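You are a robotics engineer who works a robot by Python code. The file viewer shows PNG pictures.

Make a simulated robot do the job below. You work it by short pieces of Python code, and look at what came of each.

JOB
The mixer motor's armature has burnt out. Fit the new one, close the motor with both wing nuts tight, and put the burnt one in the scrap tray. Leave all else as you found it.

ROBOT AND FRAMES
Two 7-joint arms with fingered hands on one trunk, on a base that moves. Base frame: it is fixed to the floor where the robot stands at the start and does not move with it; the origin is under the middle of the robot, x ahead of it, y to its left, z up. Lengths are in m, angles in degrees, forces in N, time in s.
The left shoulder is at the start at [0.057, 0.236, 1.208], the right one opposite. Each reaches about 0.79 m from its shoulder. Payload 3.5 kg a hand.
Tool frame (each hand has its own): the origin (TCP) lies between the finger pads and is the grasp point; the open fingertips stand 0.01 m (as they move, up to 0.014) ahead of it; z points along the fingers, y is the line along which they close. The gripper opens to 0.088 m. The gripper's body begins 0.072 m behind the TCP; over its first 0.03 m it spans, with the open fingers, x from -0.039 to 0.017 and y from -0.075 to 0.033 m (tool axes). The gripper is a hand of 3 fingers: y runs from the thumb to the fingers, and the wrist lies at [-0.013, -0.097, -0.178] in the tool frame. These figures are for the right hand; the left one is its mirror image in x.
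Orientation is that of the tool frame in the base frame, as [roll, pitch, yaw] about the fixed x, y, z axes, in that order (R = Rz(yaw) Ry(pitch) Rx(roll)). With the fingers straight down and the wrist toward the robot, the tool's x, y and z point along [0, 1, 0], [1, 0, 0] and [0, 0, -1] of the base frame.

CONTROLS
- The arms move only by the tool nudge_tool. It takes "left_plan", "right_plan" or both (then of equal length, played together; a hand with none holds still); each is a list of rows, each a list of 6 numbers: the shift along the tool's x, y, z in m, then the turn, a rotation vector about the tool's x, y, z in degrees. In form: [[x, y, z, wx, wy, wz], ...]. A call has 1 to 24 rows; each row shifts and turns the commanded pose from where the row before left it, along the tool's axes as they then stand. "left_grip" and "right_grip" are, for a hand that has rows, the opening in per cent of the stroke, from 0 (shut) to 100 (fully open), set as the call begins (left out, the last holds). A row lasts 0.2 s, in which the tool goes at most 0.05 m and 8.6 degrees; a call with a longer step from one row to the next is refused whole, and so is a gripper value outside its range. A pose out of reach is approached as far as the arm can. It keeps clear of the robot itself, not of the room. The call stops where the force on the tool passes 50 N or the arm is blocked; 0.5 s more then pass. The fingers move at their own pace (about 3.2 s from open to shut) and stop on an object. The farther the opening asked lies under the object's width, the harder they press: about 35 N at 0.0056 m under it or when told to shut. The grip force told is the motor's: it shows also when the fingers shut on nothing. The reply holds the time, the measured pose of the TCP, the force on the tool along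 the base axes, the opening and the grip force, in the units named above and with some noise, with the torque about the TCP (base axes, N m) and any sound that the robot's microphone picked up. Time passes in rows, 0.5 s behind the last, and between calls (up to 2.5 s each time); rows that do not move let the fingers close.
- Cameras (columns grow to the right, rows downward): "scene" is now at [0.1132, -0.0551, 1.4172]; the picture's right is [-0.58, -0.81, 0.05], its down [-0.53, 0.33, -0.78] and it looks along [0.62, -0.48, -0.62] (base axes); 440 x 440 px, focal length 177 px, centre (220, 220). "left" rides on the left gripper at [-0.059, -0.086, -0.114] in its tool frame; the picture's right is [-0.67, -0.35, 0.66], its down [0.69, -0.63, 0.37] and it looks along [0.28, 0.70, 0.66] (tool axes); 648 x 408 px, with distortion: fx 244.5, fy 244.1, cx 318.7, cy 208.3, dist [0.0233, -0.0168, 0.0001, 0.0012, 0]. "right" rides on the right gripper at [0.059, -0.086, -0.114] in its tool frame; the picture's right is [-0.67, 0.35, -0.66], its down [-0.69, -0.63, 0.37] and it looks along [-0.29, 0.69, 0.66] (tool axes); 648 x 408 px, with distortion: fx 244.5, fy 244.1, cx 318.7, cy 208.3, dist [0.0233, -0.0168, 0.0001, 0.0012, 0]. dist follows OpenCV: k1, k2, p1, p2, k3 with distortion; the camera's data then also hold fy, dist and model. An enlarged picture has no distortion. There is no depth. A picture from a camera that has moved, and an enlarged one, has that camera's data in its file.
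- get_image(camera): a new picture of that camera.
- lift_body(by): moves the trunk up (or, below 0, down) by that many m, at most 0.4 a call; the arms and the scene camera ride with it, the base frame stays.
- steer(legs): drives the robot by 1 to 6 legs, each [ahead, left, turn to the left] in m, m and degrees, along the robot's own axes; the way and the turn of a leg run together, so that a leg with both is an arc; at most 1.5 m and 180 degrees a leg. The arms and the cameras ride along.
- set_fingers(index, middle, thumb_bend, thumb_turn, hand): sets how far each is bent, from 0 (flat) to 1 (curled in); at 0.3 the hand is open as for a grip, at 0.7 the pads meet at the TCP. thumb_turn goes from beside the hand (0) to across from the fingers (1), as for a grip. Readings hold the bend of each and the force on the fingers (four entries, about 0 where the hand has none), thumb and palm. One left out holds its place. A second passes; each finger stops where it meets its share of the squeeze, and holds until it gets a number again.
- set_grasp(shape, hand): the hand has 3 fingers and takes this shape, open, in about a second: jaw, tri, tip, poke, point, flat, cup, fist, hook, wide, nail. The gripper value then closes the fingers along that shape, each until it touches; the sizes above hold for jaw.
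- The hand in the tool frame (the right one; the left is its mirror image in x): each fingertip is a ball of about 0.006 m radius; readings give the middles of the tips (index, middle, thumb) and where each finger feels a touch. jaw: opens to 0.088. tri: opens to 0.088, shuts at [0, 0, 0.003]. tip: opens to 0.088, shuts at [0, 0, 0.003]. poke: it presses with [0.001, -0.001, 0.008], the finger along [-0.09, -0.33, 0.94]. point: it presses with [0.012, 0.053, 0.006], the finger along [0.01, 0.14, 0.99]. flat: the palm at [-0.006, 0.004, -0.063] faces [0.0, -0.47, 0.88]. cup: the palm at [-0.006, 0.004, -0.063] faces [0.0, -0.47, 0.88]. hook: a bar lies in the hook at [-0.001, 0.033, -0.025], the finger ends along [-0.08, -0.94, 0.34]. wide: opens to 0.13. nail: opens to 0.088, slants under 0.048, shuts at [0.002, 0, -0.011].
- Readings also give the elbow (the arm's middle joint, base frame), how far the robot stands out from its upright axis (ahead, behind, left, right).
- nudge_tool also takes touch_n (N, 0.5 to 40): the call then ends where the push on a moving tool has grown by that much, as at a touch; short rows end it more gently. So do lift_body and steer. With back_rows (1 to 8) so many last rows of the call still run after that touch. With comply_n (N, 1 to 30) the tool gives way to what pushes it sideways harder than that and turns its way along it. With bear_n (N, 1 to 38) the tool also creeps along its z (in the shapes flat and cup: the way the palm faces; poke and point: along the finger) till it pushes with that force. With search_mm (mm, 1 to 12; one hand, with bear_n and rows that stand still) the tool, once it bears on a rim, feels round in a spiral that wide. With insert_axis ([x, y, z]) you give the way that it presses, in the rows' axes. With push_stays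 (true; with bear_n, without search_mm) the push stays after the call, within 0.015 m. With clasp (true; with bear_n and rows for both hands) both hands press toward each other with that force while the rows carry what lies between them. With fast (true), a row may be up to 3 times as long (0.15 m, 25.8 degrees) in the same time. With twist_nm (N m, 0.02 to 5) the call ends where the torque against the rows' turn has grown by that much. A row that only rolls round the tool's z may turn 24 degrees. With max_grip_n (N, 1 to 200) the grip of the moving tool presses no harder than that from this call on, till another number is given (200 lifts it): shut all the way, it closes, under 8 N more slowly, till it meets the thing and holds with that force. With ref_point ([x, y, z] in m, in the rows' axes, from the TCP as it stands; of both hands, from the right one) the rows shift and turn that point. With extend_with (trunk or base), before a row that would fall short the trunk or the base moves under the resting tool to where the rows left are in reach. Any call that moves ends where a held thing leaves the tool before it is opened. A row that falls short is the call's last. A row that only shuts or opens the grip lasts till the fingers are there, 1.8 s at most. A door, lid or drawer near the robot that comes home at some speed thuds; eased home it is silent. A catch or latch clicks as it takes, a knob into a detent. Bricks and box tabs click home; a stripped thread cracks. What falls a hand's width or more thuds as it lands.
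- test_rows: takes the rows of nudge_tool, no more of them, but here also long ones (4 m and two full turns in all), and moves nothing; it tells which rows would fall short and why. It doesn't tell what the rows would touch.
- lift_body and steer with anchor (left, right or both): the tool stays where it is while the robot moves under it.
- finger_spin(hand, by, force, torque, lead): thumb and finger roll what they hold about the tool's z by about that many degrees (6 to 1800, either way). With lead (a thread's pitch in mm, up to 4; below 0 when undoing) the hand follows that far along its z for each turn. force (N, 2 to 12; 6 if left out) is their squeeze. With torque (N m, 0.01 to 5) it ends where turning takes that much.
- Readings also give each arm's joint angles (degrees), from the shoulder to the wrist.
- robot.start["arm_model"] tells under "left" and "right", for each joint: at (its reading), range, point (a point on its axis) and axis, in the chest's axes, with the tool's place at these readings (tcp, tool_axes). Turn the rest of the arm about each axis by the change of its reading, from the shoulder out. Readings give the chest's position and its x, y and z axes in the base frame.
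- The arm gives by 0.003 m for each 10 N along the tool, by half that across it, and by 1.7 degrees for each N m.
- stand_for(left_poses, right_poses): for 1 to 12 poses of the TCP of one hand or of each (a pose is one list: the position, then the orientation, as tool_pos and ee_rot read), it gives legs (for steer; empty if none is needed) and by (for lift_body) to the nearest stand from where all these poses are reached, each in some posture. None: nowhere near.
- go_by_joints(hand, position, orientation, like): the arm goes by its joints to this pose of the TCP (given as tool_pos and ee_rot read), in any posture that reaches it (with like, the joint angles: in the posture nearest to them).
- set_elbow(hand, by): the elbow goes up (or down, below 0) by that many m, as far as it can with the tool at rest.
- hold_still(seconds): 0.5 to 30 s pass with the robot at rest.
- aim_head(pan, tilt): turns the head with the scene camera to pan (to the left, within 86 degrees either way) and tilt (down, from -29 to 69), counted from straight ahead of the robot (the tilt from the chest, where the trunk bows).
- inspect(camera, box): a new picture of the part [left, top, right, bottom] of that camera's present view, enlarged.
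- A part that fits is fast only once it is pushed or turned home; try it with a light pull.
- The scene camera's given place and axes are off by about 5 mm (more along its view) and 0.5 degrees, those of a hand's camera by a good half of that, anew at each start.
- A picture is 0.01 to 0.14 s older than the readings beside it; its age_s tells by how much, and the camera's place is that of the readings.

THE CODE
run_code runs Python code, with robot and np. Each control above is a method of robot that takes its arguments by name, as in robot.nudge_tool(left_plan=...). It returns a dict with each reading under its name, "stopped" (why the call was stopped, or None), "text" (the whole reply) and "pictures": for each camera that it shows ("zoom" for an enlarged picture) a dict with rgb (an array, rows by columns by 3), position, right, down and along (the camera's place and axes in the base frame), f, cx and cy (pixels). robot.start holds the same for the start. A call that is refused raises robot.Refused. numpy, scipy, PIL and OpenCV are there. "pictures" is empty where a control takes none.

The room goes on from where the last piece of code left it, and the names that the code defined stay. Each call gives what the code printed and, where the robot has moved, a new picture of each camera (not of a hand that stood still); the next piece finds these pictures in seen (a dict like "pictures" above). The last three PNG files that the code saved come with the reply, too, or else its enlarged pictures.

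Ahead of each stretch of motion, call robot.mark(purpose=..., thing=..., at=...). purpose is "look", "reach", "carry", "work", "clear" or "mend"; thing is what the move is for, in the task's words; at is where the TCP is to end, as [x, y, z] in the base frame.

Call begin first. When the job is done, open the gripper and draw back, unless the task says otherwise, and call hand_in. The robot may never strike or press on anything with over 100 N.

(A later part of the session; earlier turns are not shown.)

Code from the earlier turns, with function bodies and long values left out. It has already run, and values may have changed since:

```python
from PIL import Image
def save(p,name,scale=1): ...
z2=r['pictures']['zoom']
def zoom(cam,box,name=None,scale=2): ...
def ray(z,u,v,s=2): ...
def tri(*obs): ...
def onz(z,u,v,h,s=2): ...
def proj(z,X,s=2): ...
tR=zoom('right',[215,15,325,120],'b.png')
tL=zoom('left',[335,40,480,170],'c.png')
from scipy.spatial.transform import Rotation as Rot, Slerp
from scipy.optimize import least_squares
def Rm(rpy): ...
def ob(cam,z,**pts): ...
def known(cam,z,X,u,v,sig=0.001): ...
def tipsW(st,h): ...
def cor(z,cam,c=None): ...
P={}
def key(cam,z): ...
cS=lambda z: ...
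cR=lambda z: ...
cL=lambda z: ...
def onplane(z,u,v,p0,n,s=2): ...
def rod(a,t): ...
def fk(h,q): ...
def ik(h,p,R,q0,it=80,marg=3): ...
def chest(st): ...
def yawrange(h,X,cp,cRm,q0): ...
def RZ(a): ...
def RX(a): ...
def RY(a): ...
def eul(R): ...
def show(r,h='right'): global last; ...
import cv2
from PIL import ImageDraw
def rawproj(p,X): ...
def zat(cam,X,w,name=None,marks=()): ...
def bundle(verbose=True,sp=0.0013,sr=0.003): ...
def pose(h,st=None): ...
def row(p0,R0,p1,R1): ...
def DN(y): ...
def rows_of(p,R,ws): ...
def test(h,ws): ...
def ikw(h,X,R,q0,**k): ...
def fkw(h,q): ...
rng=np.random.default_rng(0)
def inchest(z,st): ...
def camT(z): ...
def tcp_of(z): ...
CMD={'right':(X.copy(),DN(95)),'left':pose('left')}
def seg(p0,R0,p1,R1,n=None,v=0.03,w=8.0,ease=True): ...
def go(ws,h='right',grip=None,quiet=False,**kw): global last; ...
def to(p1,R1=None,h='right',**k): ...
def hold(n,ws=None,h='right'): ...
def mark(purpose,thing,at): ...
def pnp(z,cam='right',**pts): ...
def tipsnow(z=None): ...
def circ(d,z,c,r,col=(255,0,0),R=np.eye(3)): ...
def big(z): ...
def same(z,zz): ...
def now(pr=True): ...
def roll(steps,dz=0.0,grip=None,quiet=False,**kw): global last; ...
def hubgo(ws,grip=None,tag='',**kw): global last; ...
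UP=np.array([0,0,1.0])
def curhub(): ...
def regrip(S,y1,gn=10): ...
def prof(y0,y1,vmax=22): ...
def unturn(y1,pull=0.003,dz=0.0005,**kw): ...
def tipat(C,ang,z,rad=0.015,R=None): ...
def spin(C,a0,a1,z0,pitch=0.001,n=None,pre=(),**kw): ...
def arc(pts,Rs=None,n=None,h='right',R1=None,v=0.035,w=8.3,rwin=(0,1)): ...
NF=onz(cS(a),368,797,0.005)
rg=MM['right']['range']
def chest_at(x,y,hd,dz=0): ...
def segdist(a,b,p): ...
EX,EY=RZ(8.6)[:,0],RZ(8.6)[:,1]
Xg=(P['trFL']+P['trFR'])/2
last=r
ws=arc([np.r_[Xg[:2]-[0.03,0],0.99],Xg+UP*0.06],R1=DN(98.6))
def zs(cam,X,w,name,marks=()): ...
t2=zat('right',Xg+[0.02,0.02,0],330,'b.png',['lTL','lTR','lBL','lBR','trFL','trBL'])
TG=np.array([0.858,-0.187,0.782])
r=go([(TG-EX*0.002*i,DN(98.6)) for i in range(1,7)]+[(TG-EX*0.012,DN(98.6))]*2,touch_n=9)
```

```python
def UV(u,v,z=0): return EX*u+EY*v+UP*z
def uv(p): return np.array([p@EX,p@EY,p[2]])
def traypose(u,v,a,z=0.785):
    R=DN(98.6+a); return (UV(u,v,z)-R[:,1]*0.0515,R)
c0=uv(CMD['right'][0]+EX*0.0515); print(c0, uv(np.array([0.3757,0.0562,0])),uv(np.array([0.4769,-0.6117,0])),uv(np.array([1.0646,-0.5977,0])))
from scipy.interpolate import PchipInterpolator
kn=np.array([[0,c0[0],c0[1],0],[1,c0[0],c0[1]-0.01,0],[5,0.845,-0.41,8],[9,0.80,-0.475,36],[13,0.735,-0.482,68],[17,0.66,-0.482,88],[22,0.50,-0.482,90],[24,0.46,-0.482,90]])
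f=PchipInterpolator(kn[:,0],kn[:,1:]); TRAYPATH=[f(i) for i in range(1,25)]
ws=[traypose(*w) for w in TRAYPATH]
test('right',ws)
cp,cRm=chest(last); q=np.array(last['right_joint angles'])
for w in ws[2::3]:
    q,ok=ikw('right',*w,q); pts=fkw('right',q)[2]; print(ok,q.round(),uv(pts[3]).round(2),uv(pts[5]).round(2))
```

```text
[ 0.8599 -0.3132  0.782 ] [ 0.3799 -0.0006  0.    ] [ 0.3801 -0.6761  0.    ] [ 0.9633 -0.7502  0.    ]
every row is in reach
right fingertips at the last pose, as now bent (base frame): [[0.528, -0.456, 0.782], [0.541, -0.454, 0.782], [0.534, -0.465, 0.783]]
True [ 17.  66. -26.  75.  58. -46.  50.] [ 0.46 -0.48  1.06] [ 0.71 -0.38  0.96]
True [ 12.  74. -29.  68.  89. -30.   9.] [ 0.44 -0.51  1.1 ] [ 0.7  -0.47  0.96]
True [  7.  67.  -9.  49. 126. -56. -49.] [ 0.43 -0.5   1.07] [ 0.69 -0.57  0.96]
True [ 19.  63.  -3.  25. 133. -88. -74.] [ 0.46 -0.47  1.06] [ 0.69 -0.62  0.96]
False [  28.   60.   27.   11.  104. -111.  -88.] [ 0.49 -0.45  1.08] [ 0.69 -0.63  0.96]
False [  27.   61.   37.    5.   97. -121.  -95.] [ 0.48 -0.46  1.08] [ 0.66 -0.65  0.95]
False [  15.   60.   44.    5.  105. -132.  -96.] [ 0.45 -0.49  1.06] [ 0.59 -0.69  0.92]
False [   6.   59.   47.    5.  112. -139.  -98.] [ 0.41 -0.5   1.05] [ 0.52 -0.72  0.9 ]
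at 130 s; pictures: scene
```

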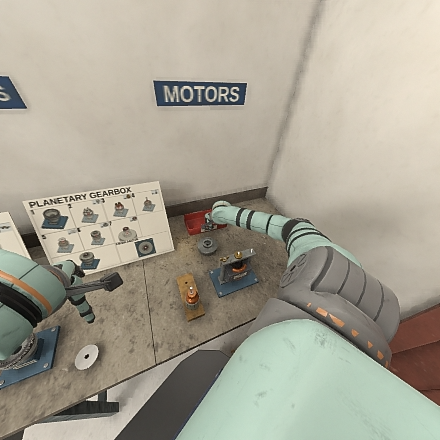

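```python
kn=np.array([[0,c0[0],c0[1],0],[1,c0[0],c0[1]-0.01,0],[5,0.84,-0.41,4],[9,0.775,-0.48,28],[13,0.715,-0.493,60],[17,0.65,-0.493,85],[19,0.59,-0.488,90],[23,0.445,-0.482,90],[24,0.427,-0.482,90]])
f=PchipInterpolator(kn[:,0],kn[:,1:]); TRAYPATH=[f(i) for i in np.linspace(0,24,31)[1:]]
ws=[traypose(*w) for w in TRAYPATH]
mark('mend','scrap tray, borrowed as a dustpan for the fallen wing nut',ws[-1][0])
r=go(ws[:14]); now()
```

```text
t 133.3 stopped: None
  right {'tool_pos': [0.7767, -0.4145, 0.785], 'ee_rot': [179.8, -0.3, 144.3], 'force': [0.1, 0.4, -1.3], 'torque': [0.05, -0.01, -0.05], 'opening': 0.0, 'grip_force': 22.8, 'shape': 'jaw', 'bend': [0.7, 0.71, 0.7, 1.0], 'finger forces': [15.7, 4.7, 0.0, 0.0, 19.7, 0.0], 'fingertips': [[0.006, 0.0053, 0.0043], [-0.0085, 0.0036, 0.0026], [0.0029, -0.005, 0.0016]], 'touch': [[0.0073, 0.0021, 0.0034], [-0.0082, -0.0009, 0.002], [0.0019, -0.0025, 0.0019]], 'joint angles': [-4.5, 66.9, 0.5, 54.8, 132.1, -63.1, -58.8], 'elbow': [0.4626, -0.4587, 1.0715]}
   ["right joints allow a turn about the tool's z of: [30.0, -30.0]"]
   meas-cmd mm [-0.2  0.7  0. ] deg [0.3 0.1 0.1]
   cam-tcp [ 0.7772 -0.4132  0.7841] [179.7  -0.2 144.4] minus cmd [ 0.3  2.  -0.9]
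at 133 s; pictures: scene, right
```

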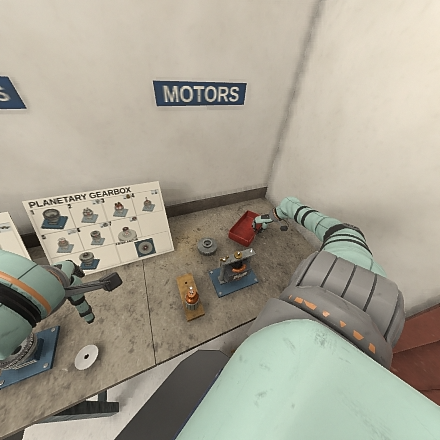

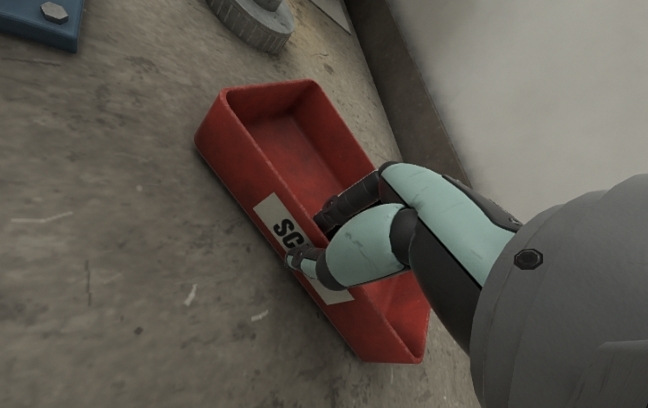

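```python
def traymesh(L=0.2,W=0.106,H=0.045,rc=0.008):
    pts=[]
    for sx,sy,a0 in ((1,1,0),(-1,1,90),(-1,-1,180),(1,-1,270)):
        for a in np.radians(a0+np.linspace(0,90,5)):
            for z,rr in ((0,rc-0.002),(0.002,rc),(H,rc)): pts.append([sx*(L/2-rc)+rr*np.cos(a),sy*(W/2-rc)+rr*np.sin(a),z])
    return np.array(pts)
def projN(z,X):
    d=np.array(X)-z['position']; w=np.maximum(d@z['along'],1e-3)
    return np.c_[z['cx']+z['f']*(d@z['right'])/w,z['cy']+z['f']*(d@z['down'])/w]
def redpts(z):
    im=z['rgb'].astype(float); m=((im[...,0]>1.7*im[...,1])&(im[...,0]>1.7*im[...,2])&(im[...,0]>30)&(im[...,1]<1.45*im[...,2]+4)).astype(np.uint8)
    m=cv2.morphologyEx(m,cv2.MORPH_CLOSE,np.ones((5,5),np.uint8))
    n,lab,st,_=cv2.connectedComponentsWithStats(m); k=1+np.argmax(st[1:,4]); keep=[i for i in range(1,n) if st[i,4]>0.08*st[k,4]]
    m=np.isin(lab,keep).astype(np.uint8)
    cs=np.concatenate([c[:,0] for c in cv2.findContours(m,cv2.RETR_EXTERNAL,cv2.CHAIN_APPROX_NONE)[0]]); hull=cv2.convexHull(cs)
    H,W=m.shape
    cs=np.array([c for c in cs[::3] if 2<c[0]<W-3 and 2<c[1]<H-3 and cv2.pointPolygonTest(hull,(float(c[0]),float(c[1])),True)<1.8])
    return cs+0.5
from scipy.spatial import ConvexHull
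def hulld(z,X,pts):
    eq=ConvexHull(projN(z,X)).equations
    return (pts@eq[:,:2].T+eq[:,2]).max(1)+0.5
TD=[0.2,0.106,0.045]
def fittray(zs_,c,R,free=(0,1,5),dims=False,draw=None):
    pts=[redpts(z) for z in zs_]
    def un(x):
        e=np.zeros(6); e[list(free)]=x[:len(free)]; return c+e[:3],Rot.from_rotvec(e[3:]).as_matrix()@R,(np.array(TD)+(x[len(free):] if dims else 0))
    def res(x):
        cc,RR,D=un(x); X=cc+traymesh(*D)@RR.T
        return np.concatenate([hulld(z,X,p) for z,p in zip(zs_,pts)]+[x*20])
    s=least_squares(res,np.zeros(len(free)+3*dims),loss='soft_l1',f_scale=3,x_scale=0.01)
    s=least_squares(res,s.x,loss='cauchy',f_scale=1,x_scale=0.01)
    cc,RR,D=un(s.x); print('tray',cc,np.round(eul(RR),1),D if dims else '','med px',np.median(np.abs(s.fun)).round(2),len(s.fun))
    if draw:
        z=zs_[0]; im=Image.fromarray(z['rgb']); d=ImageDraw.Draw(im); q=projN(z,cc+traymesh(*D)@RR.T)
        for k in (0,2): d.line([tuple(v) for v in np.r_[q[k::3],q[k:k+1]]],fill=(0,255,0))
        for v in pts[0]: d.point(tuple(v),fill=(0,0,255))
        im.save(draw)
    return cc,RR,D
def full(cam): return cor(zoom(cam,[0,0,648,408] if cam!='scene' else [0,0,440,440]),cam)
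HOME=fittray([cR(t2),cL(tL),cR(tR)],np.array([0.909,-0.179,0.76]),RZ(98.6),free=(0,1,2,5),dims=True)
TD=list(HOME[2])
p,R=now(); z=cR(zoom('right',[120,50,520,400]))
cc,RR,_=fittray([z],np.r_[(p+R[:,1]*0.0515)[:2],HOME[0][2]],RZ(144),draw='a.png'); print(uv(cc),R.T@(cc-p))
```

```text
tray [ 0.9113 -0.1782  0.7618] [ 0.   0.  98.4] [0.1975 0.1087 0.0438] med px 0.54 717
   cam-tcp [ 0.7772 -0.4132  0.7841] [179.7  -0.2 144.4] minus cmd [ 0.3  2.  -0.9]
tray [ 0.8154 -0.3755  0.7618] [  0.    0.  131.8]  med px 0.84 221
[ 0.7501 -0.4932  0.7618] [-0.0092  0.0527  0.0225]
at 133 s; pictures: a.png
```

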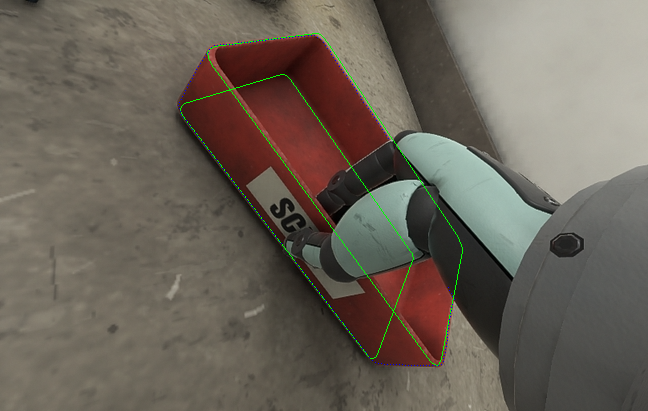

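```python
def traypose(u,v,a,z=0.785,lag=12.6):
    R=DN(98.6+a+lag); return (UV(u,v,z)-R@[-0.0092,0.0527,0],R)
kn=np.array([[0,0.750,-0.494,33.1],[4,0.715,-0.495,58],[8,0.675,-0.495,82],[11,0.61,-0.493,90],[14,0.53,-0.488,90]])
f=PchipInterpolator(kn[:,0],kn[:,1:]); ws=[traypose(*f(i)) for i in range(1,15)]
test('right',ws)
r=go(ws); p,R=now(); z=cR(zoom('right',[120,50,520,400]))
cc,RR,_=fittray([z],np.r_[(p+R[:,1]*0.0515)[:2],HOME[0][2]],RZ(188)); print(uv(cc),R.T@(cc-p))
```

```text
right hand would fall short: row 6, 7 (row 6: the arm is stretched; short by 0.003 m and 5.0 degrees; another posture of the arm reaches the last pose; with extend_with the robot looks for a place from which the rows are in reach)
right fingertips at the last pose, as now bent (base frame): [[0.601, -0.454, 0.78], [0.616, -0.45, 0.781], [0.608, -0.462, 0.782]]
t 135.1 stopped: None
  right {'tool_pos': [0.7601, -0.4369, 0.7845], 'ee_rot': [-179.9, 0.0, 176.8], 'force': [-0.1, 0.4, -2.4], 'torque': [0.07, 0.01, -0.04], 'opening': 0.0, 'grip_force': 21.6, 'shape': 'jaw', 'bend': [0.69, 0.71, 0.7, 1.0], 'finger forces': [15.5, 4.4, 0.0, 0.1, 19.4, 0.0], 'fingertips': [[0.0047, 0.0061, 0.0045], [-0.01, 0.0023, 0.0033], [0.0019, -0.0039, 0.0027]], 'touch': [[0.0059, 0.0035, 0.0045], [-0.0077, -0.0025, 0.0036], [0.0012, -0.0016, 0.0021]], 'joint angles': [26.7, 63.6, -11.3, 8.6, 141.5, -105.6, -90.5], 'elbow': [0.5492, -0.3781, 1.0787]}
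   ['right hand out of reach, approached as far as the arm can: row 6 (row 6: the arm is stretched; short by 0.003 m and 6.0 degrees)', "right joints allow a turn about the tool's z of: [0.0, 0.0]"]
   meas-cmd mm [152.6  18.8  -0.5] deg [ -0.1  -0.  -24.4]
   cam-tcp [ 0.7602 -0.4367  0.7836] [-179.9    0.   176.7] minus cmd [152.7  19.   -1.4]
tray [ 0.7785 -0.3864  0.7618] [  0.    0.  158.4]  med px 0.53 226
[ 0.7119 -0.4985  0.7618] [-0.0154  0.0513  0.0217]
at 135 s; pictures: scene, right, 281_zoom.png
```

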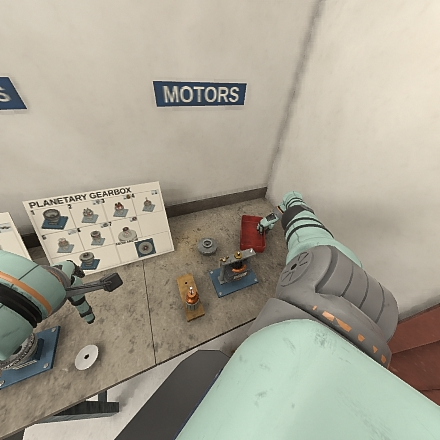

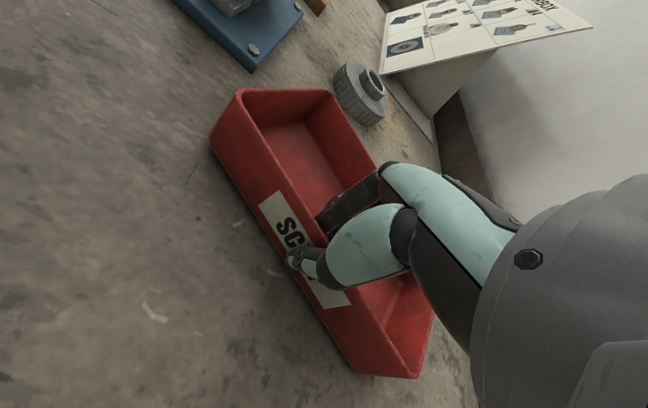

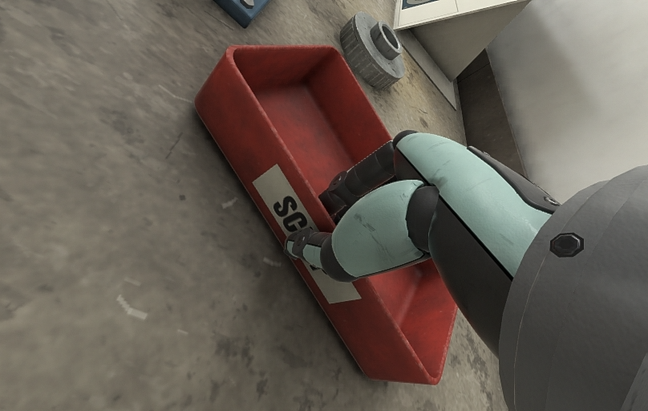

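```python
def cmdpos(h='right'):
    t=robot.test_rows(**{h+'_plan':[[0,0,0,0,0,0]]}); k=[k for k in t if 'fingertips' in k][0]
    p,R=pose(h); return np.mean(np.array(t[k])-np.array(last[h+'_fingertips'])@R.T,0)
print(cmdpos(),pose('right')[0])
CMD['right']=pose('right')
def reach_ok(ws,h='right'):
    t=robot.test_rows(**{h+'_plan':rows_of(*CMD[h],ws)})['text']
    if not t.startswith('every row'): print(t.split('\n')[0])
    return t.startswith('every row')
def go(ws,h='right',grip=None,quiet=True,check=True,**kw):
    global last
    if check and not reach_ok(ws,h): raise Exception('out of reach, not moved')
    a={h+'_plan':rows_of(*CMD[h],ws)}
    if grip is not None: a[h+'_grip']=grip
    r=robot.nudge_tool(**a,**kw); last=r
    CMD[h]=(np.array(ws[-1][0],float),ws[-1][1])
    brief(r,h)
    if r['stopped'] or 'out of reach' in r['text'] or any(k in kw for k in ('comply_n','bear_n')): CMD[h]=pose(h,r)
    return r
def brief(r,h='right'):
    global last
    last=r
    ex=[l for l in r['text'].split('\n') if not l.startswith(('left_','right_','time_s','trunk travel','robot x','stands out','chest ','head pan','right joints allow','left joints allow'))]
    print('t',r['time_s'],r[h+'_tool_pos'],r[h+'_ee_rot'],'F',r.get(h+'_mean force',r[h+'_force']),'T',r[h+'_torque'],'open',r[h+'_opening'],'ff',r[h+'_finger forces'],'q',np.round(r[h+'_joint angles']).astype(int).tolist(),r.get(h+'_touch') or '',ex or '')
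def traypose(u,v,a,z=0.785,lag=18):
    R=DN(98.6+a+lag); return (UV(u,v,z)-R@[-0.0154,0.0513,0],R)
kn=np.array([[0,0.712,-0.4985,60],[4,0.665,-0.503,70],[8,0.61,-0.5,84],[11,0.56,-0.495,90],[14,0.50,-0.49,90]])
f=PchipInterpolator(kn[:,0],kn[:,1:]); ws=[traypose(*f(i)) for i in range(1,15)]
r=go(ws); p,R=now(); z=cR(zoom('right',[120,50,520,400]))
cc,RR,_=fittray([z],np.r_[(p+R[:,1]*0.0515)[:2],HOME[0][2]],RZ(188)); print(uv(cc),R.T@(cc-p))
Image.new('RGB',(8,8)).save('a.png')
```

```text
[ 0.7591 -0.4358  0.7855] [ 0.7601 -0.4369  0.7845]
t 138.4 [0.5745, -0.4605, 0.7865] [-180.0, -0.1, -153.6] F [-0.3, -0.7, -1.3] T [-0.01, 0.01, -0.06] open 0.0 ff [16.3, 5.6, 0.0, 0.0, 21.9, 0.0] q [-33, 66, 14, 74, 143, -100, -96] [[0.0061, 0.0022, 0.0032], [-0.0082, -0.0007, 0.0035], [0.0001, -0.001, 0.0021]] 
   cam-tcp [ 0.5748 -0.4606  0.7863] [-179.9   -0.  -153.7] minus cmd [-2.1  1.9  1.3]
tray [ 0.5591 -0.4077  0.7618] [   0.     0.  -165.7]  med px 1.01 212
[ 0.4918 -0.4867  0.7618] [-0.0093  0.0544  0.0244]
at 138 s; pictures: scene, right, a.png
```

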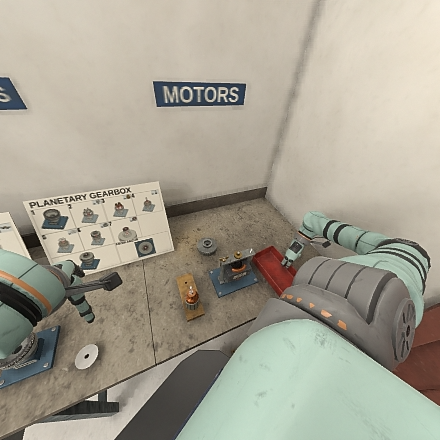

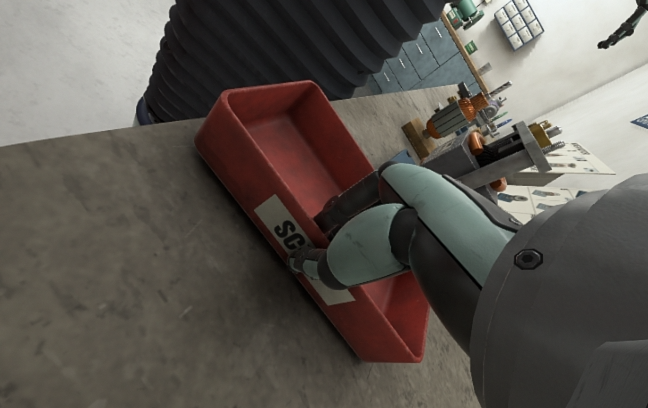

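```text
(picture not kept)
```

```python
p1=CMD['right'][0]-EX*0.067; p1[2]=0.782
r=go(to(p1,DN(202),n=6)); p,R=now(); z=cR(zoom('right',[120,50,520,400]))
cc,RR,_=fittray([z],np.r_[(p+R[:,1]*0.0515)[:2],HOME[0][2]],RZ(188)); print(uv(cc),R.T@(cc-p))
assert uv(cc)[0]>0.412
r=go(hold(4)+to(p1+UP*0.15,n=6),grip=28); print(last['right_elbow'])
z=full('right'); TRc,TRR,_=fittray([z],cc,RR,draw='a.png'); print(uv(TRc))
```

```text
t 140.5 [0.5086, -0.468, 0.7836] [179.6, 0.1, -158.1] F [0.1, 0.6, -2.0] T [0.03, -0.05, -0.03] open 0.0 ff [16.1, 5.9, 0.1, 0.0, 21.7, 0.0] q [-47, 60, 20, 84, 141, -92, -98] [[0.0058, 0.0017, 0.0044], [-0.0087, -0.0012, 0.0035], [0.0004, -0.0017, 0.0026]] 
   cam-tcp [ 0.5079 -0.4694  0.7816] [ 179.6    0.  -158. ] minus cmd [-2.7  3.1 -0.4]
tray [ 0.4964 -0.4179  0.7618] [   0.     0.  -168.6]  med px 0.57 190
[ 0.4283 -0.4874  0.7618] [-0.0085  0.0519  0.0201]
t 144.0 [0.5092, -0.4688, 0.9321] [179.7, 0.0, -157.9] F [-1.3, 0.4, -0.1] T [0.0, 0.01, -0.03] open 0.0241 ff [0.0, 0.1, 0.1, 0.0, 0.1, 0.0] q [-58, 55, 51, 100, 155, -119, -70]  
[0.2716, -0.5345, 1.1493]
tray [ 0.4965 -0.4141  0.7618] [   0.     0.  -168.8]  med px 0.73 107
[ 0.429  -0.4837  0.7618]
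at 144 s; pictures: scene, right, a.png
```

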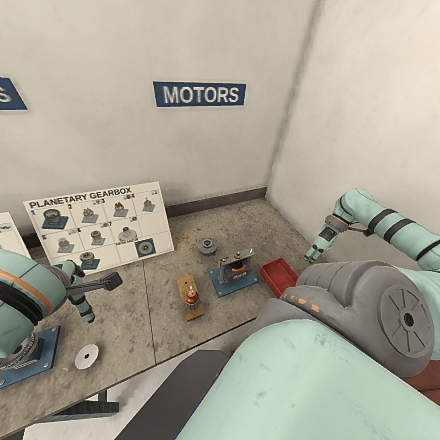

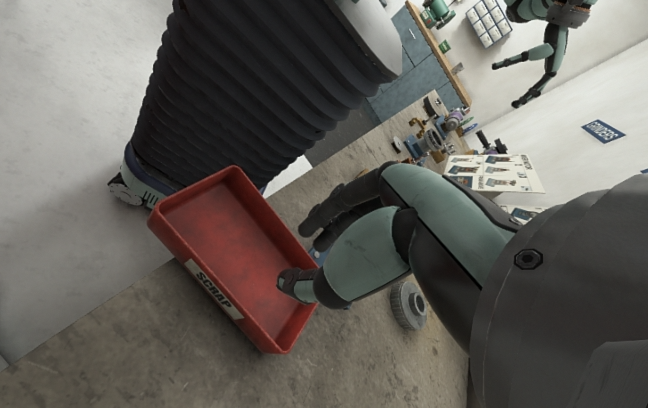

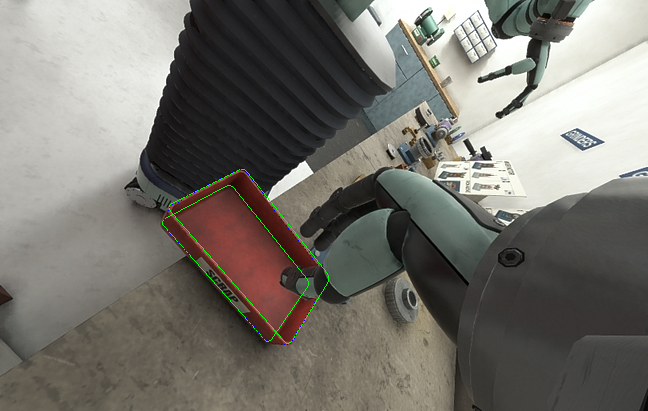

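```python
def toolrel(th=14): 
    c,s=np.cos(np.radians(th)),np.sin(np.radians(th)); return np.array([[0,1,0],[s,0,c],[c,0,-s]]).T
GR=toolrel(); GP=np.array([-0.071,-0.025,0.014])
TRc=np.array([0.4965,-0.416,0.761]); TRR=RZ(11.3)
pg,Rg=TRc+TRR@GP,TRR@GR; print(pg,eul(Rg))
def hang(az,tilt=0,side=0):   # tray axes when hanging, opening towards azimuth az
    return RZ(az)@RY(tilt)@RX(side)@np.array([[0,0,-1.],[0,1,0],[1,0,0]]).T
LIP=np.array([0.0988,0,0.0438])
def hangpose(lip,az,tilt=0,side=0):
    Rt=hang(az,tilt,side); return np.array(lip)+Rt@(GP-LIP),Rt@GR
ph,Rh=hangpose([0.502,-0.617,0],-81.4); print(ph,eul(Rh),'wrist',ph+Rh@[-0.013,-0.097,-0.178])
def allsol(p,R,n=60,h='right',marg=1):
    out=[]
    for i in range(n):
        q0=rng.uniform(rg[:,0],rg[:,1]); q0[:2]=rng.uniform([-20,0],[60,50]); q,ok=ikw(h,p,R,q0,it=150,marg=marg)
        if ok and not any(np.abs(q-o).max()<35 for o in out): out.append(q)
    return out
for bx,by,hd in ((0.163,-0.294,30),(0.19,-0.33,30)):
    cp,cRm=chest_at(bx,by,hd,-0.273); print('floor',bx,by,hd)
    for q in allsol(ph,Rh): print('  ',q.round(),uv(fkw('right',q)[2][3]).round(2))
for bx,by,hd,dz in ((-0.08,-0.2,15,-0.1),):
    cp,cRm=chest_at(bx,by,hd,dz); print('palm up',bx,by,hd)
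    for q in allsol(pg,Rg): print('  ',q.round(),fkw('right',q)[2][3].round(2))
```

```text
[ 0.4318 -0.4544  0.775 ] [104.0, 1.2722218725854067e-14, 101.3]
[ 0.4728 -0.5913  0.1698] [-166.0, 0.0, 8.599999999999987] wrist [ 0.4523 -0.5427  0.366 ]
floor 0.163 -0.294 30
   [  24.   26. -127.   36.   59.  -28. -162.] [ 0.36 -0.6   0.65]
   [ -3.  17. -16.  36. 162.  44. -58.] [ 0.26 -0.61  0.63]
   [  4.  -3.  56.  36. 126.  32. -92.] [ 0.25 -0.53  0.62]
   [  2.  -0.  45.  36. -31. -35. 111.] [ 0.25 -0.54  0.62]
   [  23.   -3.  122.   36.   97.   12. -113.] [ 0.32 -0.5   0.63]
   [ 24.  -2. 129.  36. -78.  -9.  67.] [ 0.32 -0.5   0.63]
   [  13.   30.  -88.   36. -158.   38.  -19.] [ 0.33 -0.63  0.65]
   [  5.  27. -60.  36.  29. -43. 167.] [ 0.3  -0.63  0.64]
   [  27.   23. -141.   36. -127.   24.   11.] [ 0.37 -0.58  0.65]
   [ -2.  19. -22.  36.   8. -44. 148.] [ 0.26 -0.61  0.63]
floor 0.19 -0.33 30
   [ -4.  18. -29.  42. 162.  51. -48.] [ 0.27 -0.65  0.63]
   [  29.   21. -142.   42.   60.  -31. -146.] [ 0.4  -0.6   0.65]
   [  30.   -5.  146.   42. -159.    1.  131.] [ 0.35 -0.51  0.64]
   [  16.   28.  -98.   43. -160.   44.   -9.] [ 0.36 -0.65  0.65]
   [ -7.   8.  -4.  42.  -7. -48. 143.] [ 0.24 -0.62  0.63]
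   [  9. -13.  77.  43. -53. -26.  96.] [ 0.27 -0.52  0.62]
   [ 25. -10. 126.  43. -73.  -8.  67.] [ 0.33 -0.51  0.63]
   [  1.  24. -50.  42.  20. -51. 170.] [ 0.29 -0.66  0.64]
   [ 30.  -5. 145.  42. 162.   1. 170.] [ 0.35 -0.51  0.64]
   [ 30.  -5. 146.  42.  40.  -0. -69.] [ 0.35 -0.51  0.64]
   [  13.   29.  -89.   43.   39.  -46. -170.] [ 0.35 -0.66  0.65]
   [  27.   -8.  131.   43.  103.    6. -121.] [ 0.34 -0.51  0.63]
   [  7. -12.  71.  43. 116.  28. -94.] [ 0.26 -0.53  0.62]
   [  29.   20. -142.   42. -134.   30.   19.] [ 0.4  -0.6   0.65]
   [ -3.  -4.  33.  42. -30. -40. 121.] [ 0.24 -0.57  0.62]
palm up -0.08 -0.2 15
   [ -8.  45. -26.  94. -98. -65. 171.] [ 0.04 -0.63  0.88]
   [  40.   66. -104.   95.  -27. -129. -164.] [ 0.22 -0.63  0.98]
   [ 11. -22.  62.  95. 129. -74. -98.] [ 0.03 -0.33  0.81]
   [ -14.   22.    0.   93. -145.  -44. -170.] [-0.02 -0.55  0.82]
   [  48.  -22.  117.   95. -138.  117.   26.] [ 0.16 -0.27  0.87]
   [  57.   59. -131.   95.   52.  159.  -93.] [ 0.27 -0.58  1.  ]
   [  5.  60. -52.  95.  57.  88. -58.] [ 0.1  -0.66  0.92]
   [  64.  -10.  143.   94.  124. -148.  -61.] [ 0.23 -0.29  0.91]
   [ -6.  -8.  32.  94. -57.  51.  34.] [-0.02 -0.41  0.8 ]
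   [-13.  32. -11.  94.  31.  51. -29.] [-0.   -0.59  0.84]
at 144 s; pictures: none, as the robot has not moved
```

```python
def drive(x,y,hd,**kw):
    global last,cp,cRm
    x0,y0,h0=last['robot x, y, heading']; dh=(hd-h0+180)%360-180
    d=RZ(-(h0+dh/2))@[x-x0,y-y0,0]; k=1/np.sinc(dh/360)
    r=robot.steer(legs=[[float(d[0]*k),float(d[1]*k),float(dh)]],**kw); brief(r); print('   base',r['robot x, y, heading'],r['stands out'])
    CMD['right']=pose('right'); CMD['left']=pose('left'); cp,cRm=chest(r)
    return r
mark('mend','scrap tray, borrowed as a dustpan for the fallen wing nut',pg)
r=drive(-0.17,-0.08,33.6)
cpn,cRn=cp,cRm
cp,cRm=chest_at(-0.15,-0.22,25,0)
pre=pg-TRR[:,0]*0.11
qp,ok=ikw('right',pre,Rg,[-14,22,0,80,15,50,-12],it=200); print(ok,qp.round(),fkw('right',qp)[2][3])
qg,ok=ikw('right',pg,Rg,qp,it=200); print(ok,qg.round(),fkw('right',qg)[2][3])
cp,cRm=cpn,cRn
q0=np.array(last['right_joint angles'])
for s in np.linspace(0,1,7):
    p,R,pts=fkw('right',q0+(qp-q0)*s); print(p.round(2),pts[3].round(2),pts[5].round(2))
pl,Rl=pose('left')
test('left',[(pl+UP*0.22,Rl)])
test('left',[(pl+UP*0.22+RZ(33.6)@[0.04,0.15,0],RZ(0)@Rl@RX(-25))])
```

```text
t 146.7 [0.1923, -0.5001, 0.9325] [179.7, 0.0, -158.0] F [0.3, 0.3, 0.7] T [-0.04, 0.0, -0.02] open 0.0241 ff [0.0, 0.0, 0.0, 0.0, 0.1, 0.0] q [-58, 55, 51, 100, 155, -119, -70]  
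   base [-0.1652, -0.079, 33.6] [0.428, 0.245, 0.344, 0.698]
True [-19.  19.  -0.  72.   4.  74. -20.] [-0.0676 -0.5545  0.9265]
True [ -2.  22.   0.  57.   6.  70. -18.] [ 0.0283 -0.5284  0.9145]
[ 0.19 -0.5   0.93] [-0.05 -0.57  1.15] [ 0.24 -0.59  1.11]
[ 0.23 -0.52  0.85] [-0.06 -0.55  1.11] [ 0.22 -0.6   1.04]
[ 0.28 -0.54  0.78] [-0.06 -0.54  1.06] [ 0.21 -0.58  0.96]
[ 0.32 -0.54  0.73] [-0.06 -0.51  1.02] [ 0.19 -0.55  0.89]
[ 0.35 -0.5   0.71] [-0.06 -0.48  0.98] [ 0.18 -0.5   0.82]
[ 0.37 -0.4   0.73] [-0.05 -0.44  0.95] [ 0.17 -0.42  0.76]
[ 0.33 -0.26  0.77] [-0.04 -0.4   0.92] [ 0.15 -0.34  0.72]
every row is in reach
left fingertips at the last pose, as now bent (base frame): [[0.188, 0.122, 1.283], [0.183, 0.135, 1.282], [0.096, 0.084, 1.284]]
every row is in reach
left fingertips at the last pose, as now bent (base frame): [[0.134, 0.267, 1.304], [0.13, 0.28, 1.303], [0.051, 0.233, 1.263]]
at 147 s; pictures: scene, right, left
```

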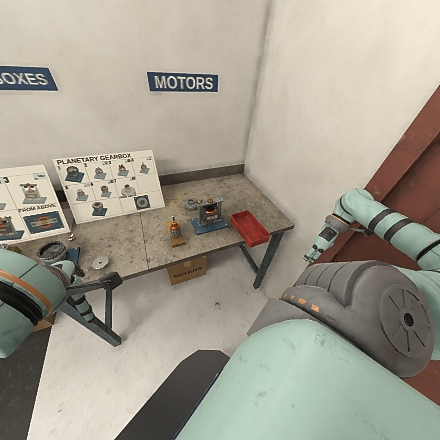

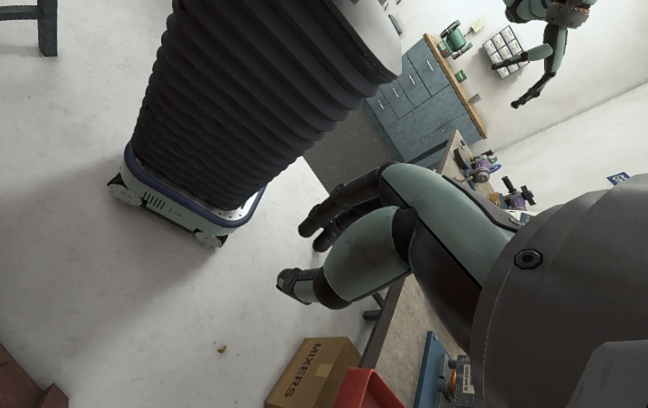

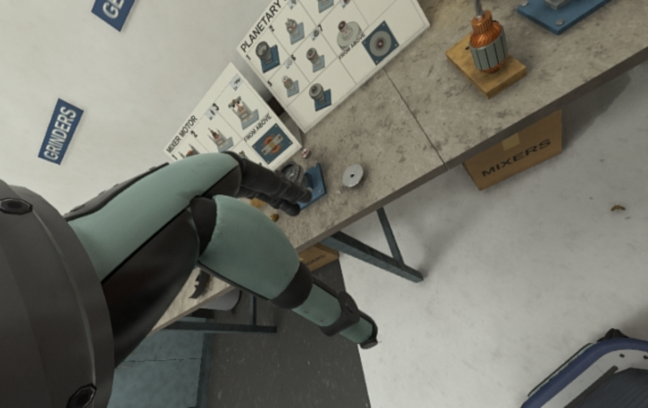

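```python
n1=zat('right',NF,40); n2=zat('left',NF,40)
def tile(zs_,name,sc=1,crop=None):
    ims=[Image.fromarray(z['rgb']) if isinstance(z,dict) else z for z in zs_]
    if crop: ims=[i.crop((i.width//2-crop//2,max(0,i.height//2-crop//2),i.width//2+crop//2,min(i.height,i.height//2+crop//2))) for i in ims]
    o=Image.new('RGB',(sum(i.width for i in ims),max(i.height for i in ims))); x=0
    for i in ims: o.paste(i,(x,0)); x+=i.width
    if sc!=1: o=o.resize((int(o.width*sc),int(o.height*sc)),Image.LANCZOS)
    o.save(name)
tile([n1,n2],'a.png',crop=400)
lg=zoom('scene',[160,200,300,340],'b.png')
```

```text
at 147 s; pictures: a.png, b.png
```

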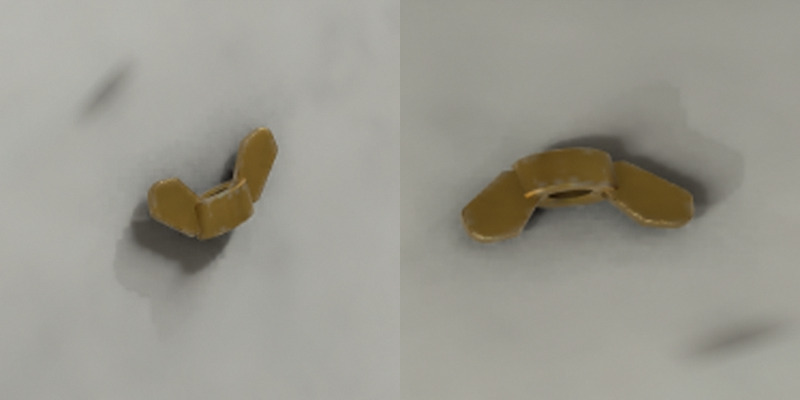

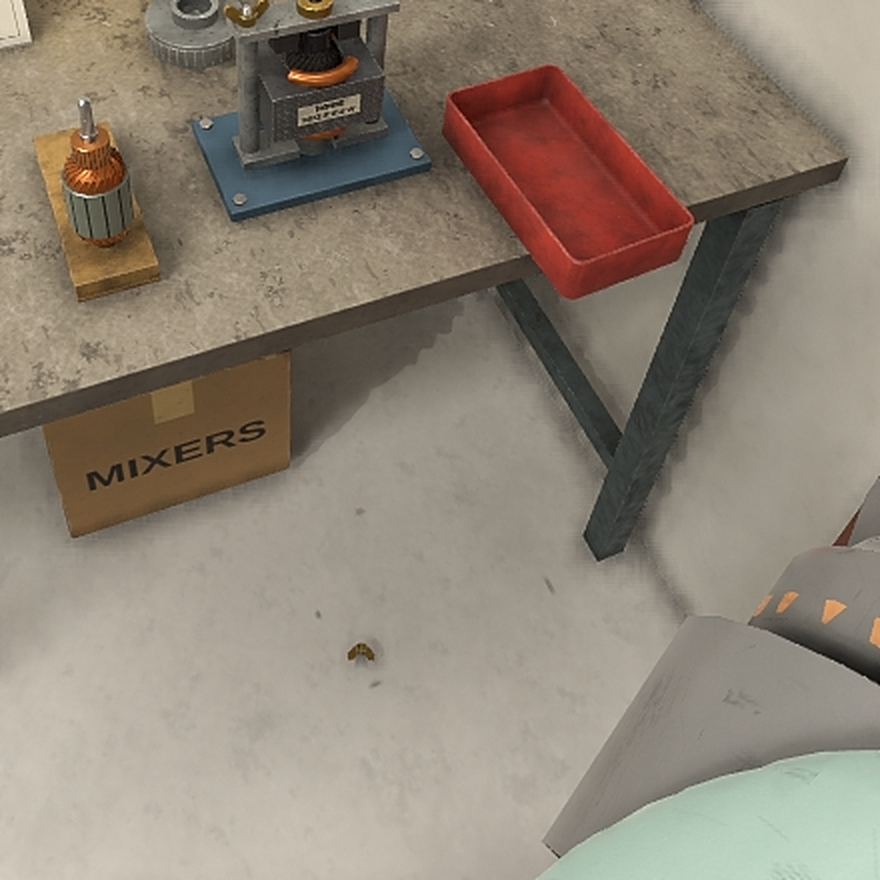

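```python
z=cS(lg)
LEG=[onz(z,584,540,0),onz(z,598,562,0),onz(z,624,552,0)]; print('leg',[uv(p) for p in LEG])
print('nut',uv(onz(z,361,650,0.007)),'carton',uv(onz(z,72,538,0)),uv(onz(z,288,468,0)))
def n1p(u,v): return (cR(n1),u+124,v+5,1)
def n2p(u,v): return (cL(n2),u-400+124,v+5,1)
for a_,b_ in (((163,183),(480,235)),((262,128),(688,222)),((220,192),(570,195))): print(tri(n1p(*a_),n2p(*b_)))
print('table underside',onplane(z,842,180,UV(0.38,0,0),EX))
cpn,cRn=cp,cRm
cp,cRm=chest_at(-0.15,-0.22,25,0)
qp,ok=ikw('right',pg-TRR[:,0]*0.2+UP*0.02,Rg,[-30,22,0,80,5,70,-18],it=200); print(ok,qp.round())
cp,cRm=cpn,cRn
tr=[fkw('right',q0+(qp-q0)*s) for s in np.linspace(0,1,11)]; umax=max(uv(t[0])[0] for t in tr); print('umax',umax,[t[0].round(2).tolist() for t in tr[::2]])
if umax<0.25:
    p,R,_=fkw('right',qp)
    r=robot.go_by_joints(hand='right',position=[float(v) for v in p],orientation=eul(R),like=[float(v) for v in qp]); brief(r); CMD['right']=(p,R)
```

```text
leg [array([ 0.4408, -0.686 ,  0.    ]), array([ 0.4076, -0.6877,  0.    ]), array([ 0.4067, -0.7277, -0.    ])]
nut [ 0.4157 -0.3519  0.007 ] carton [ 0.6878 -0.0564  0.    ] [ 0.682  -0.3521  0.    ]
(array([ 0.4688, -0.2786, -0.0426]), [7.6, 7.6])
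(array([ 0.4402, -0.2831,  0.0527]), [1.5, 1.5])
(array([ 0.463 , -0.2831,  0.0047]), [2.6, 2.6])
table underside [ 0.4881 -0.6859  0.7325]
True [-34.  17.  -1.  84.   1.  78. -22.]
umax 0.23002995442124385 [[0.19, -0.5, 0.93], [0.23, -0.52, 0.84], [0.26, -0.55, 0.76], [0.29, -0.53, 0.73], [0.3, -0.44, 0.74], [0.25, -0.29, 0.79]]
Traceback (most recent call last):
  File "code64", line 16, in <module>
    r=robot.go_by_joints(hand='right',position=[float(v) for v in p],orientation=eul(R),like=[float(v) for v in qp]); brief(r); CMD['right']=(p,R)
Refused: it found no way there; nothing moved
at 147 s; pictures: scene
```

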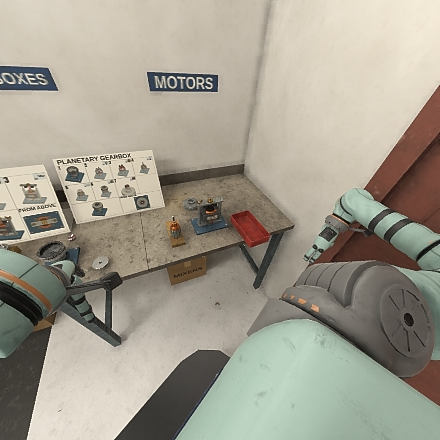

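```python
def byj(q,h='right'):
    p,R,_=fkw(h,q)
    r=robot.go_by_joints(hand=h,position=[float(v) for v in p],orientation=eul(R),like=[float(v) for v in q]); brief(r,h); CMD[h]=(p,R); return r
qm=q0+(qp-q0)*0.7; print(qm.round())
r=byj(qm)
if r['stopped'] is None: r=byj(qp)
```

```text
[-41.  29.  14.  89.  47.  19. -37.]
t 149.4 [0.2994, -0.4955, 0.7271] [147.6, 24.5, 99.2] F [0.1, 0.2, -0.5] T [0.02, -0.01, 0.02] open 0.0241 ff [0.0, 0.0, 0.0, 0.0, 0.0, 0.0] q [-41, 28, 15, 89, 45, 19, -35]  
Traceback (most recent call last):
  File "code65", line 7, in <module>
    if r['stopped'] is None: r=byj(qp)
                               ~~~^^^^
  File "code65", line 4, in byj
    r=robot.go_by_joints(hand=h,position=[float(v) for v in p],orientation=eul(R),like=[float(v) for v in q]); brief(r,h); CMD[h]=(p,R); return r
Refused: it found no way there; nothing moved
at 149 s; pictures: scene, right
```

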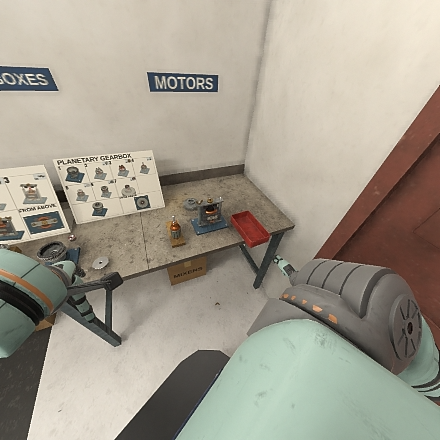

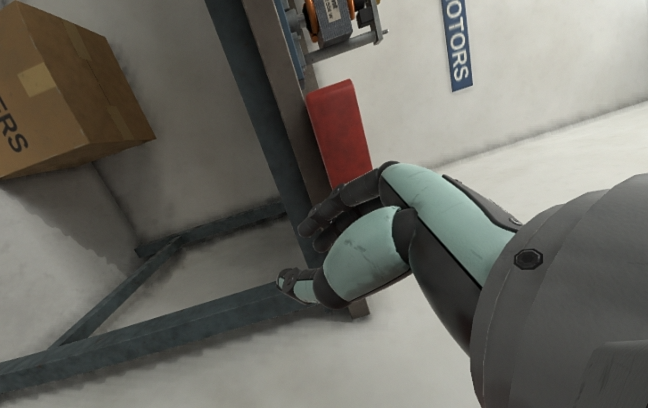

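```python
r=robot.lift_body(by=-0.15,anchor='both'); brief(r); brief(r,'left'); cp,cRm=chest(r); print(cp,r['trunk travel left (down, up)'],r['chest axes'])
CMD['right']=pose('right'); CMD['left']=pose('left')
pre=pg-TRR[:,0]*0.085
ws=to(pre,Rg); print(reach_ok(ws+[(pg,Rg)]))
```

```text
t 151.6 [0.2993, -0.4961, 0.7296] [147.9, 24.6, 99.4] F [0.0, 0.5, -0.8] T [0.02, -0.05, -0.03] open 0.0241 ff [0.0, 0.0, 0.0, 0.0, 0.0, 0.1] q [-52, 25, 29, 112, 57, 7, -34]  ['left hand out of reach, approached as far as the arm can: row 1']
t 151.6 [0.1428, 0.1042, 1.0647] [179.8, 0.1, 115.2] F [0.0, 0.1, 0.2] T [-0.01, 0.0, -0.01] open 0.0874 ff [0.0, 0.0, 0.0, 0.0, 0.0, 0.0] q [115, 37, -55, 127, 133, -139, 156]  ['left hand out of reach, approached as far as the arm can: row 1']
[-0.1382 -0.0615  1.0866] [-0.164, 0.29] [[0.8134, 0.5392, -0.2181], [-0.5523, 0.8336, 0.0012], [0.1825, 0.1194, 0.9759]]
True
at 152 s; pictures: scene
```

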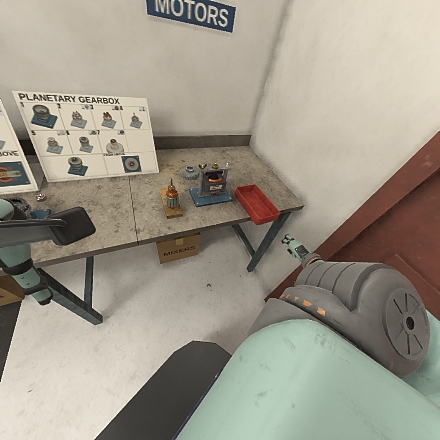

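```python
def go2(wl,wr,gl=None,gr=None,**kw):
    n=max(len(wl),len(wr)); wl=wl+[wl[-1]]*(n-len(wl)); wr=wr+[wr[-1]]*(n-len(wr))
    a=dict(left_plan=rows_of(*CMD['left'],wl),right_plan=rows_of(*CMD['right'],wr))
    t=robot.test_rows(**a)['text']
    if not t.startswith('every row'): print(t); raise Exception('not moved')
    if gl is not None: a['left_grip']=gl
    if gr is not None: a['right_grip']=gr
    r=robot.nudge_tool(**a,**kw); brief(r,'left'); brief(r,'right'); CMD['left']=wl[-1]; CMD['right']=wr[-1]
    if r['stopped'] or 'out of reach' in r['text']: CMD['left']=pose('left'); CMD['right']=pose('right')
    return r
def inbase(v): 
    x,y,h=last['robot x, y, heading']; return np.array([x,y,0])+RZ(h)@np.array(v,float)
wl=to(inbase([0.27,0.42,1.0]),DN(160),h='left',n=15); wr=to(pre,Rg,n=15)
r=go2(wl,wr,gr=80); p,R=now()
z=cR(zoom('right',[100,30,500,330])); z2=cS(zat('scene',pg,110))
cc,RR,_=fittray([z,z2],TRc,TRR,free=(0,1,2,5),draw='a.png'); print('grasp point in tool',R.T@(cc+RR@GP-p)); save(z2,'b.png')
```

```text
left hand would fall short: row 5, 6, 7, 8, 9, 10, 11, 12, 13, 14, 15 (row 5: joint 4, 7 at its end (1 is at the shoulder); short by 0.022 m and 2.0 degrees; the last pose is in reach with the trunk moved by -0.1 m; with extend_with the robot looks for a place from which the rows are in reach)
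left fingertips at the last pose, as now bent (base frame): [[-0.153, 0.465, 0.998], [-0.166, 0.471, 0.997], [-0.191, 0.374, 0.999]]
right fingertips at the last pose, as now bent (base frame): [[0.356, -0.463, 0.791], [0.358, -0.479, 0.79], [0.347, -0.471, 0.755]]
Traceback (most recent call last):
  File "code67", line 15, in <module>
    r=go2(wl,wr,gr=80); p,R=now()
  File "code67", line 6, in go2
    if not t.startswith('every row'): print(t); raise Exception('not moved')
                                                ^^^^^^^^^^^^^^^^^^^^^^^^^^^^
Exception: not moved
at 152 s; pictures: scene
```

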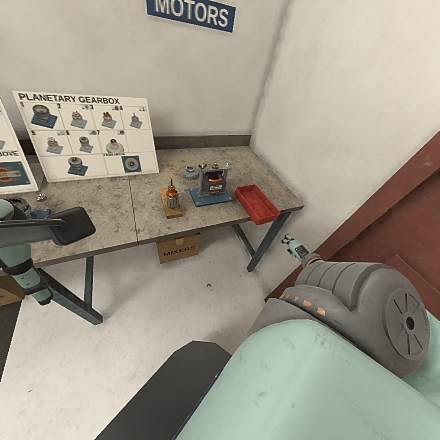

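```python
for cand in [([0.46,0.25,0.98],[0.33,0.55,0.95],160,-30),([0.48,0.2,0.95],[0.33,0.55,0.9],140,-30),([0.5,0.2,0.95],[0.35,0.58,0.9],120,-20)]:
    wl=arc([inbase(cand[0]),inbase(cand[1])],h='left',R1=DN(cand[2])@RX(cand[3]),v=0.045)
    if reach_ok(wl,'left'): break
wr=to(pre,Rg,n=len(wl))
r=go2(wl,wr,gr=80); p,R=now()
z=cR(zoom('right',[100,30,500,330])); z2=cS(zat('scene',pg,110))
cc,RR,_=fittray([z,z2],TRc,TRR,free=(0,1,2,5),draw='a.png'); print('grasp point in tool',R.T@(cc+RR@GP-p)); save(z2,'b.png')
```

```text
left hand would fall short: row 7, 9, 10, 11, 12, 13, 14, 15, 16, 17, 18 (row 7: joint 4, 6 at its end (1 is at the shoulder); short by 0.022 m and 2.0 degrees; another posture of the arm reaches the last pose; with extend_with the robot looks for a place from which the rows are in reach)
left hand would fall short: row 10, 11, 12, 13, 14, 15, 16 (row 10: joint 4 at its end (1 is at the shoulder); short by 0.022 m and 1.0 degrees; another posture of the arm reaches the last pose; with extend_with the robot looks for a place from which the rows are in reach)
t 156.7 [-0.1935, 0.5961, 0.8988] [160.2, 0.0, 120.0] F [-0.5, -0.1, 0.2] T [-0.03, 0.0, -0.04] open 0.0878 ff [0.1, 0.0, 0.0, 0.1, 0.1, 0.0] q [-16, 47, 57, 109, 106, -79, -3]  
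t 156.7 [0.349, -0.4701, 0.7722] [103.9, -0.1, 101.5] F [-0.2, -0.1, -1.0] T [-0.02, 0.0, 0.03] open 0.0708 ff [0.0, 0.0, 0.0, 0.0, 0.0, 0.0] q [-38, 37, 14, 84, 23, 77, -11]  
   cam-tcp [ 0.3508 -0.4688  0.7722] [104.   -0.1 101.5] minus cmd [ 2.4  2.3 -2.8]
tray [ 0.4982 -0.4164  0.7597] [ 0.   0.  11.4]  med px 0.4 285
grasp point in tool [-0.0029  0.0218  0.081 ]
at 157 s; pictures: scene, right, left, a.png, b.png
```

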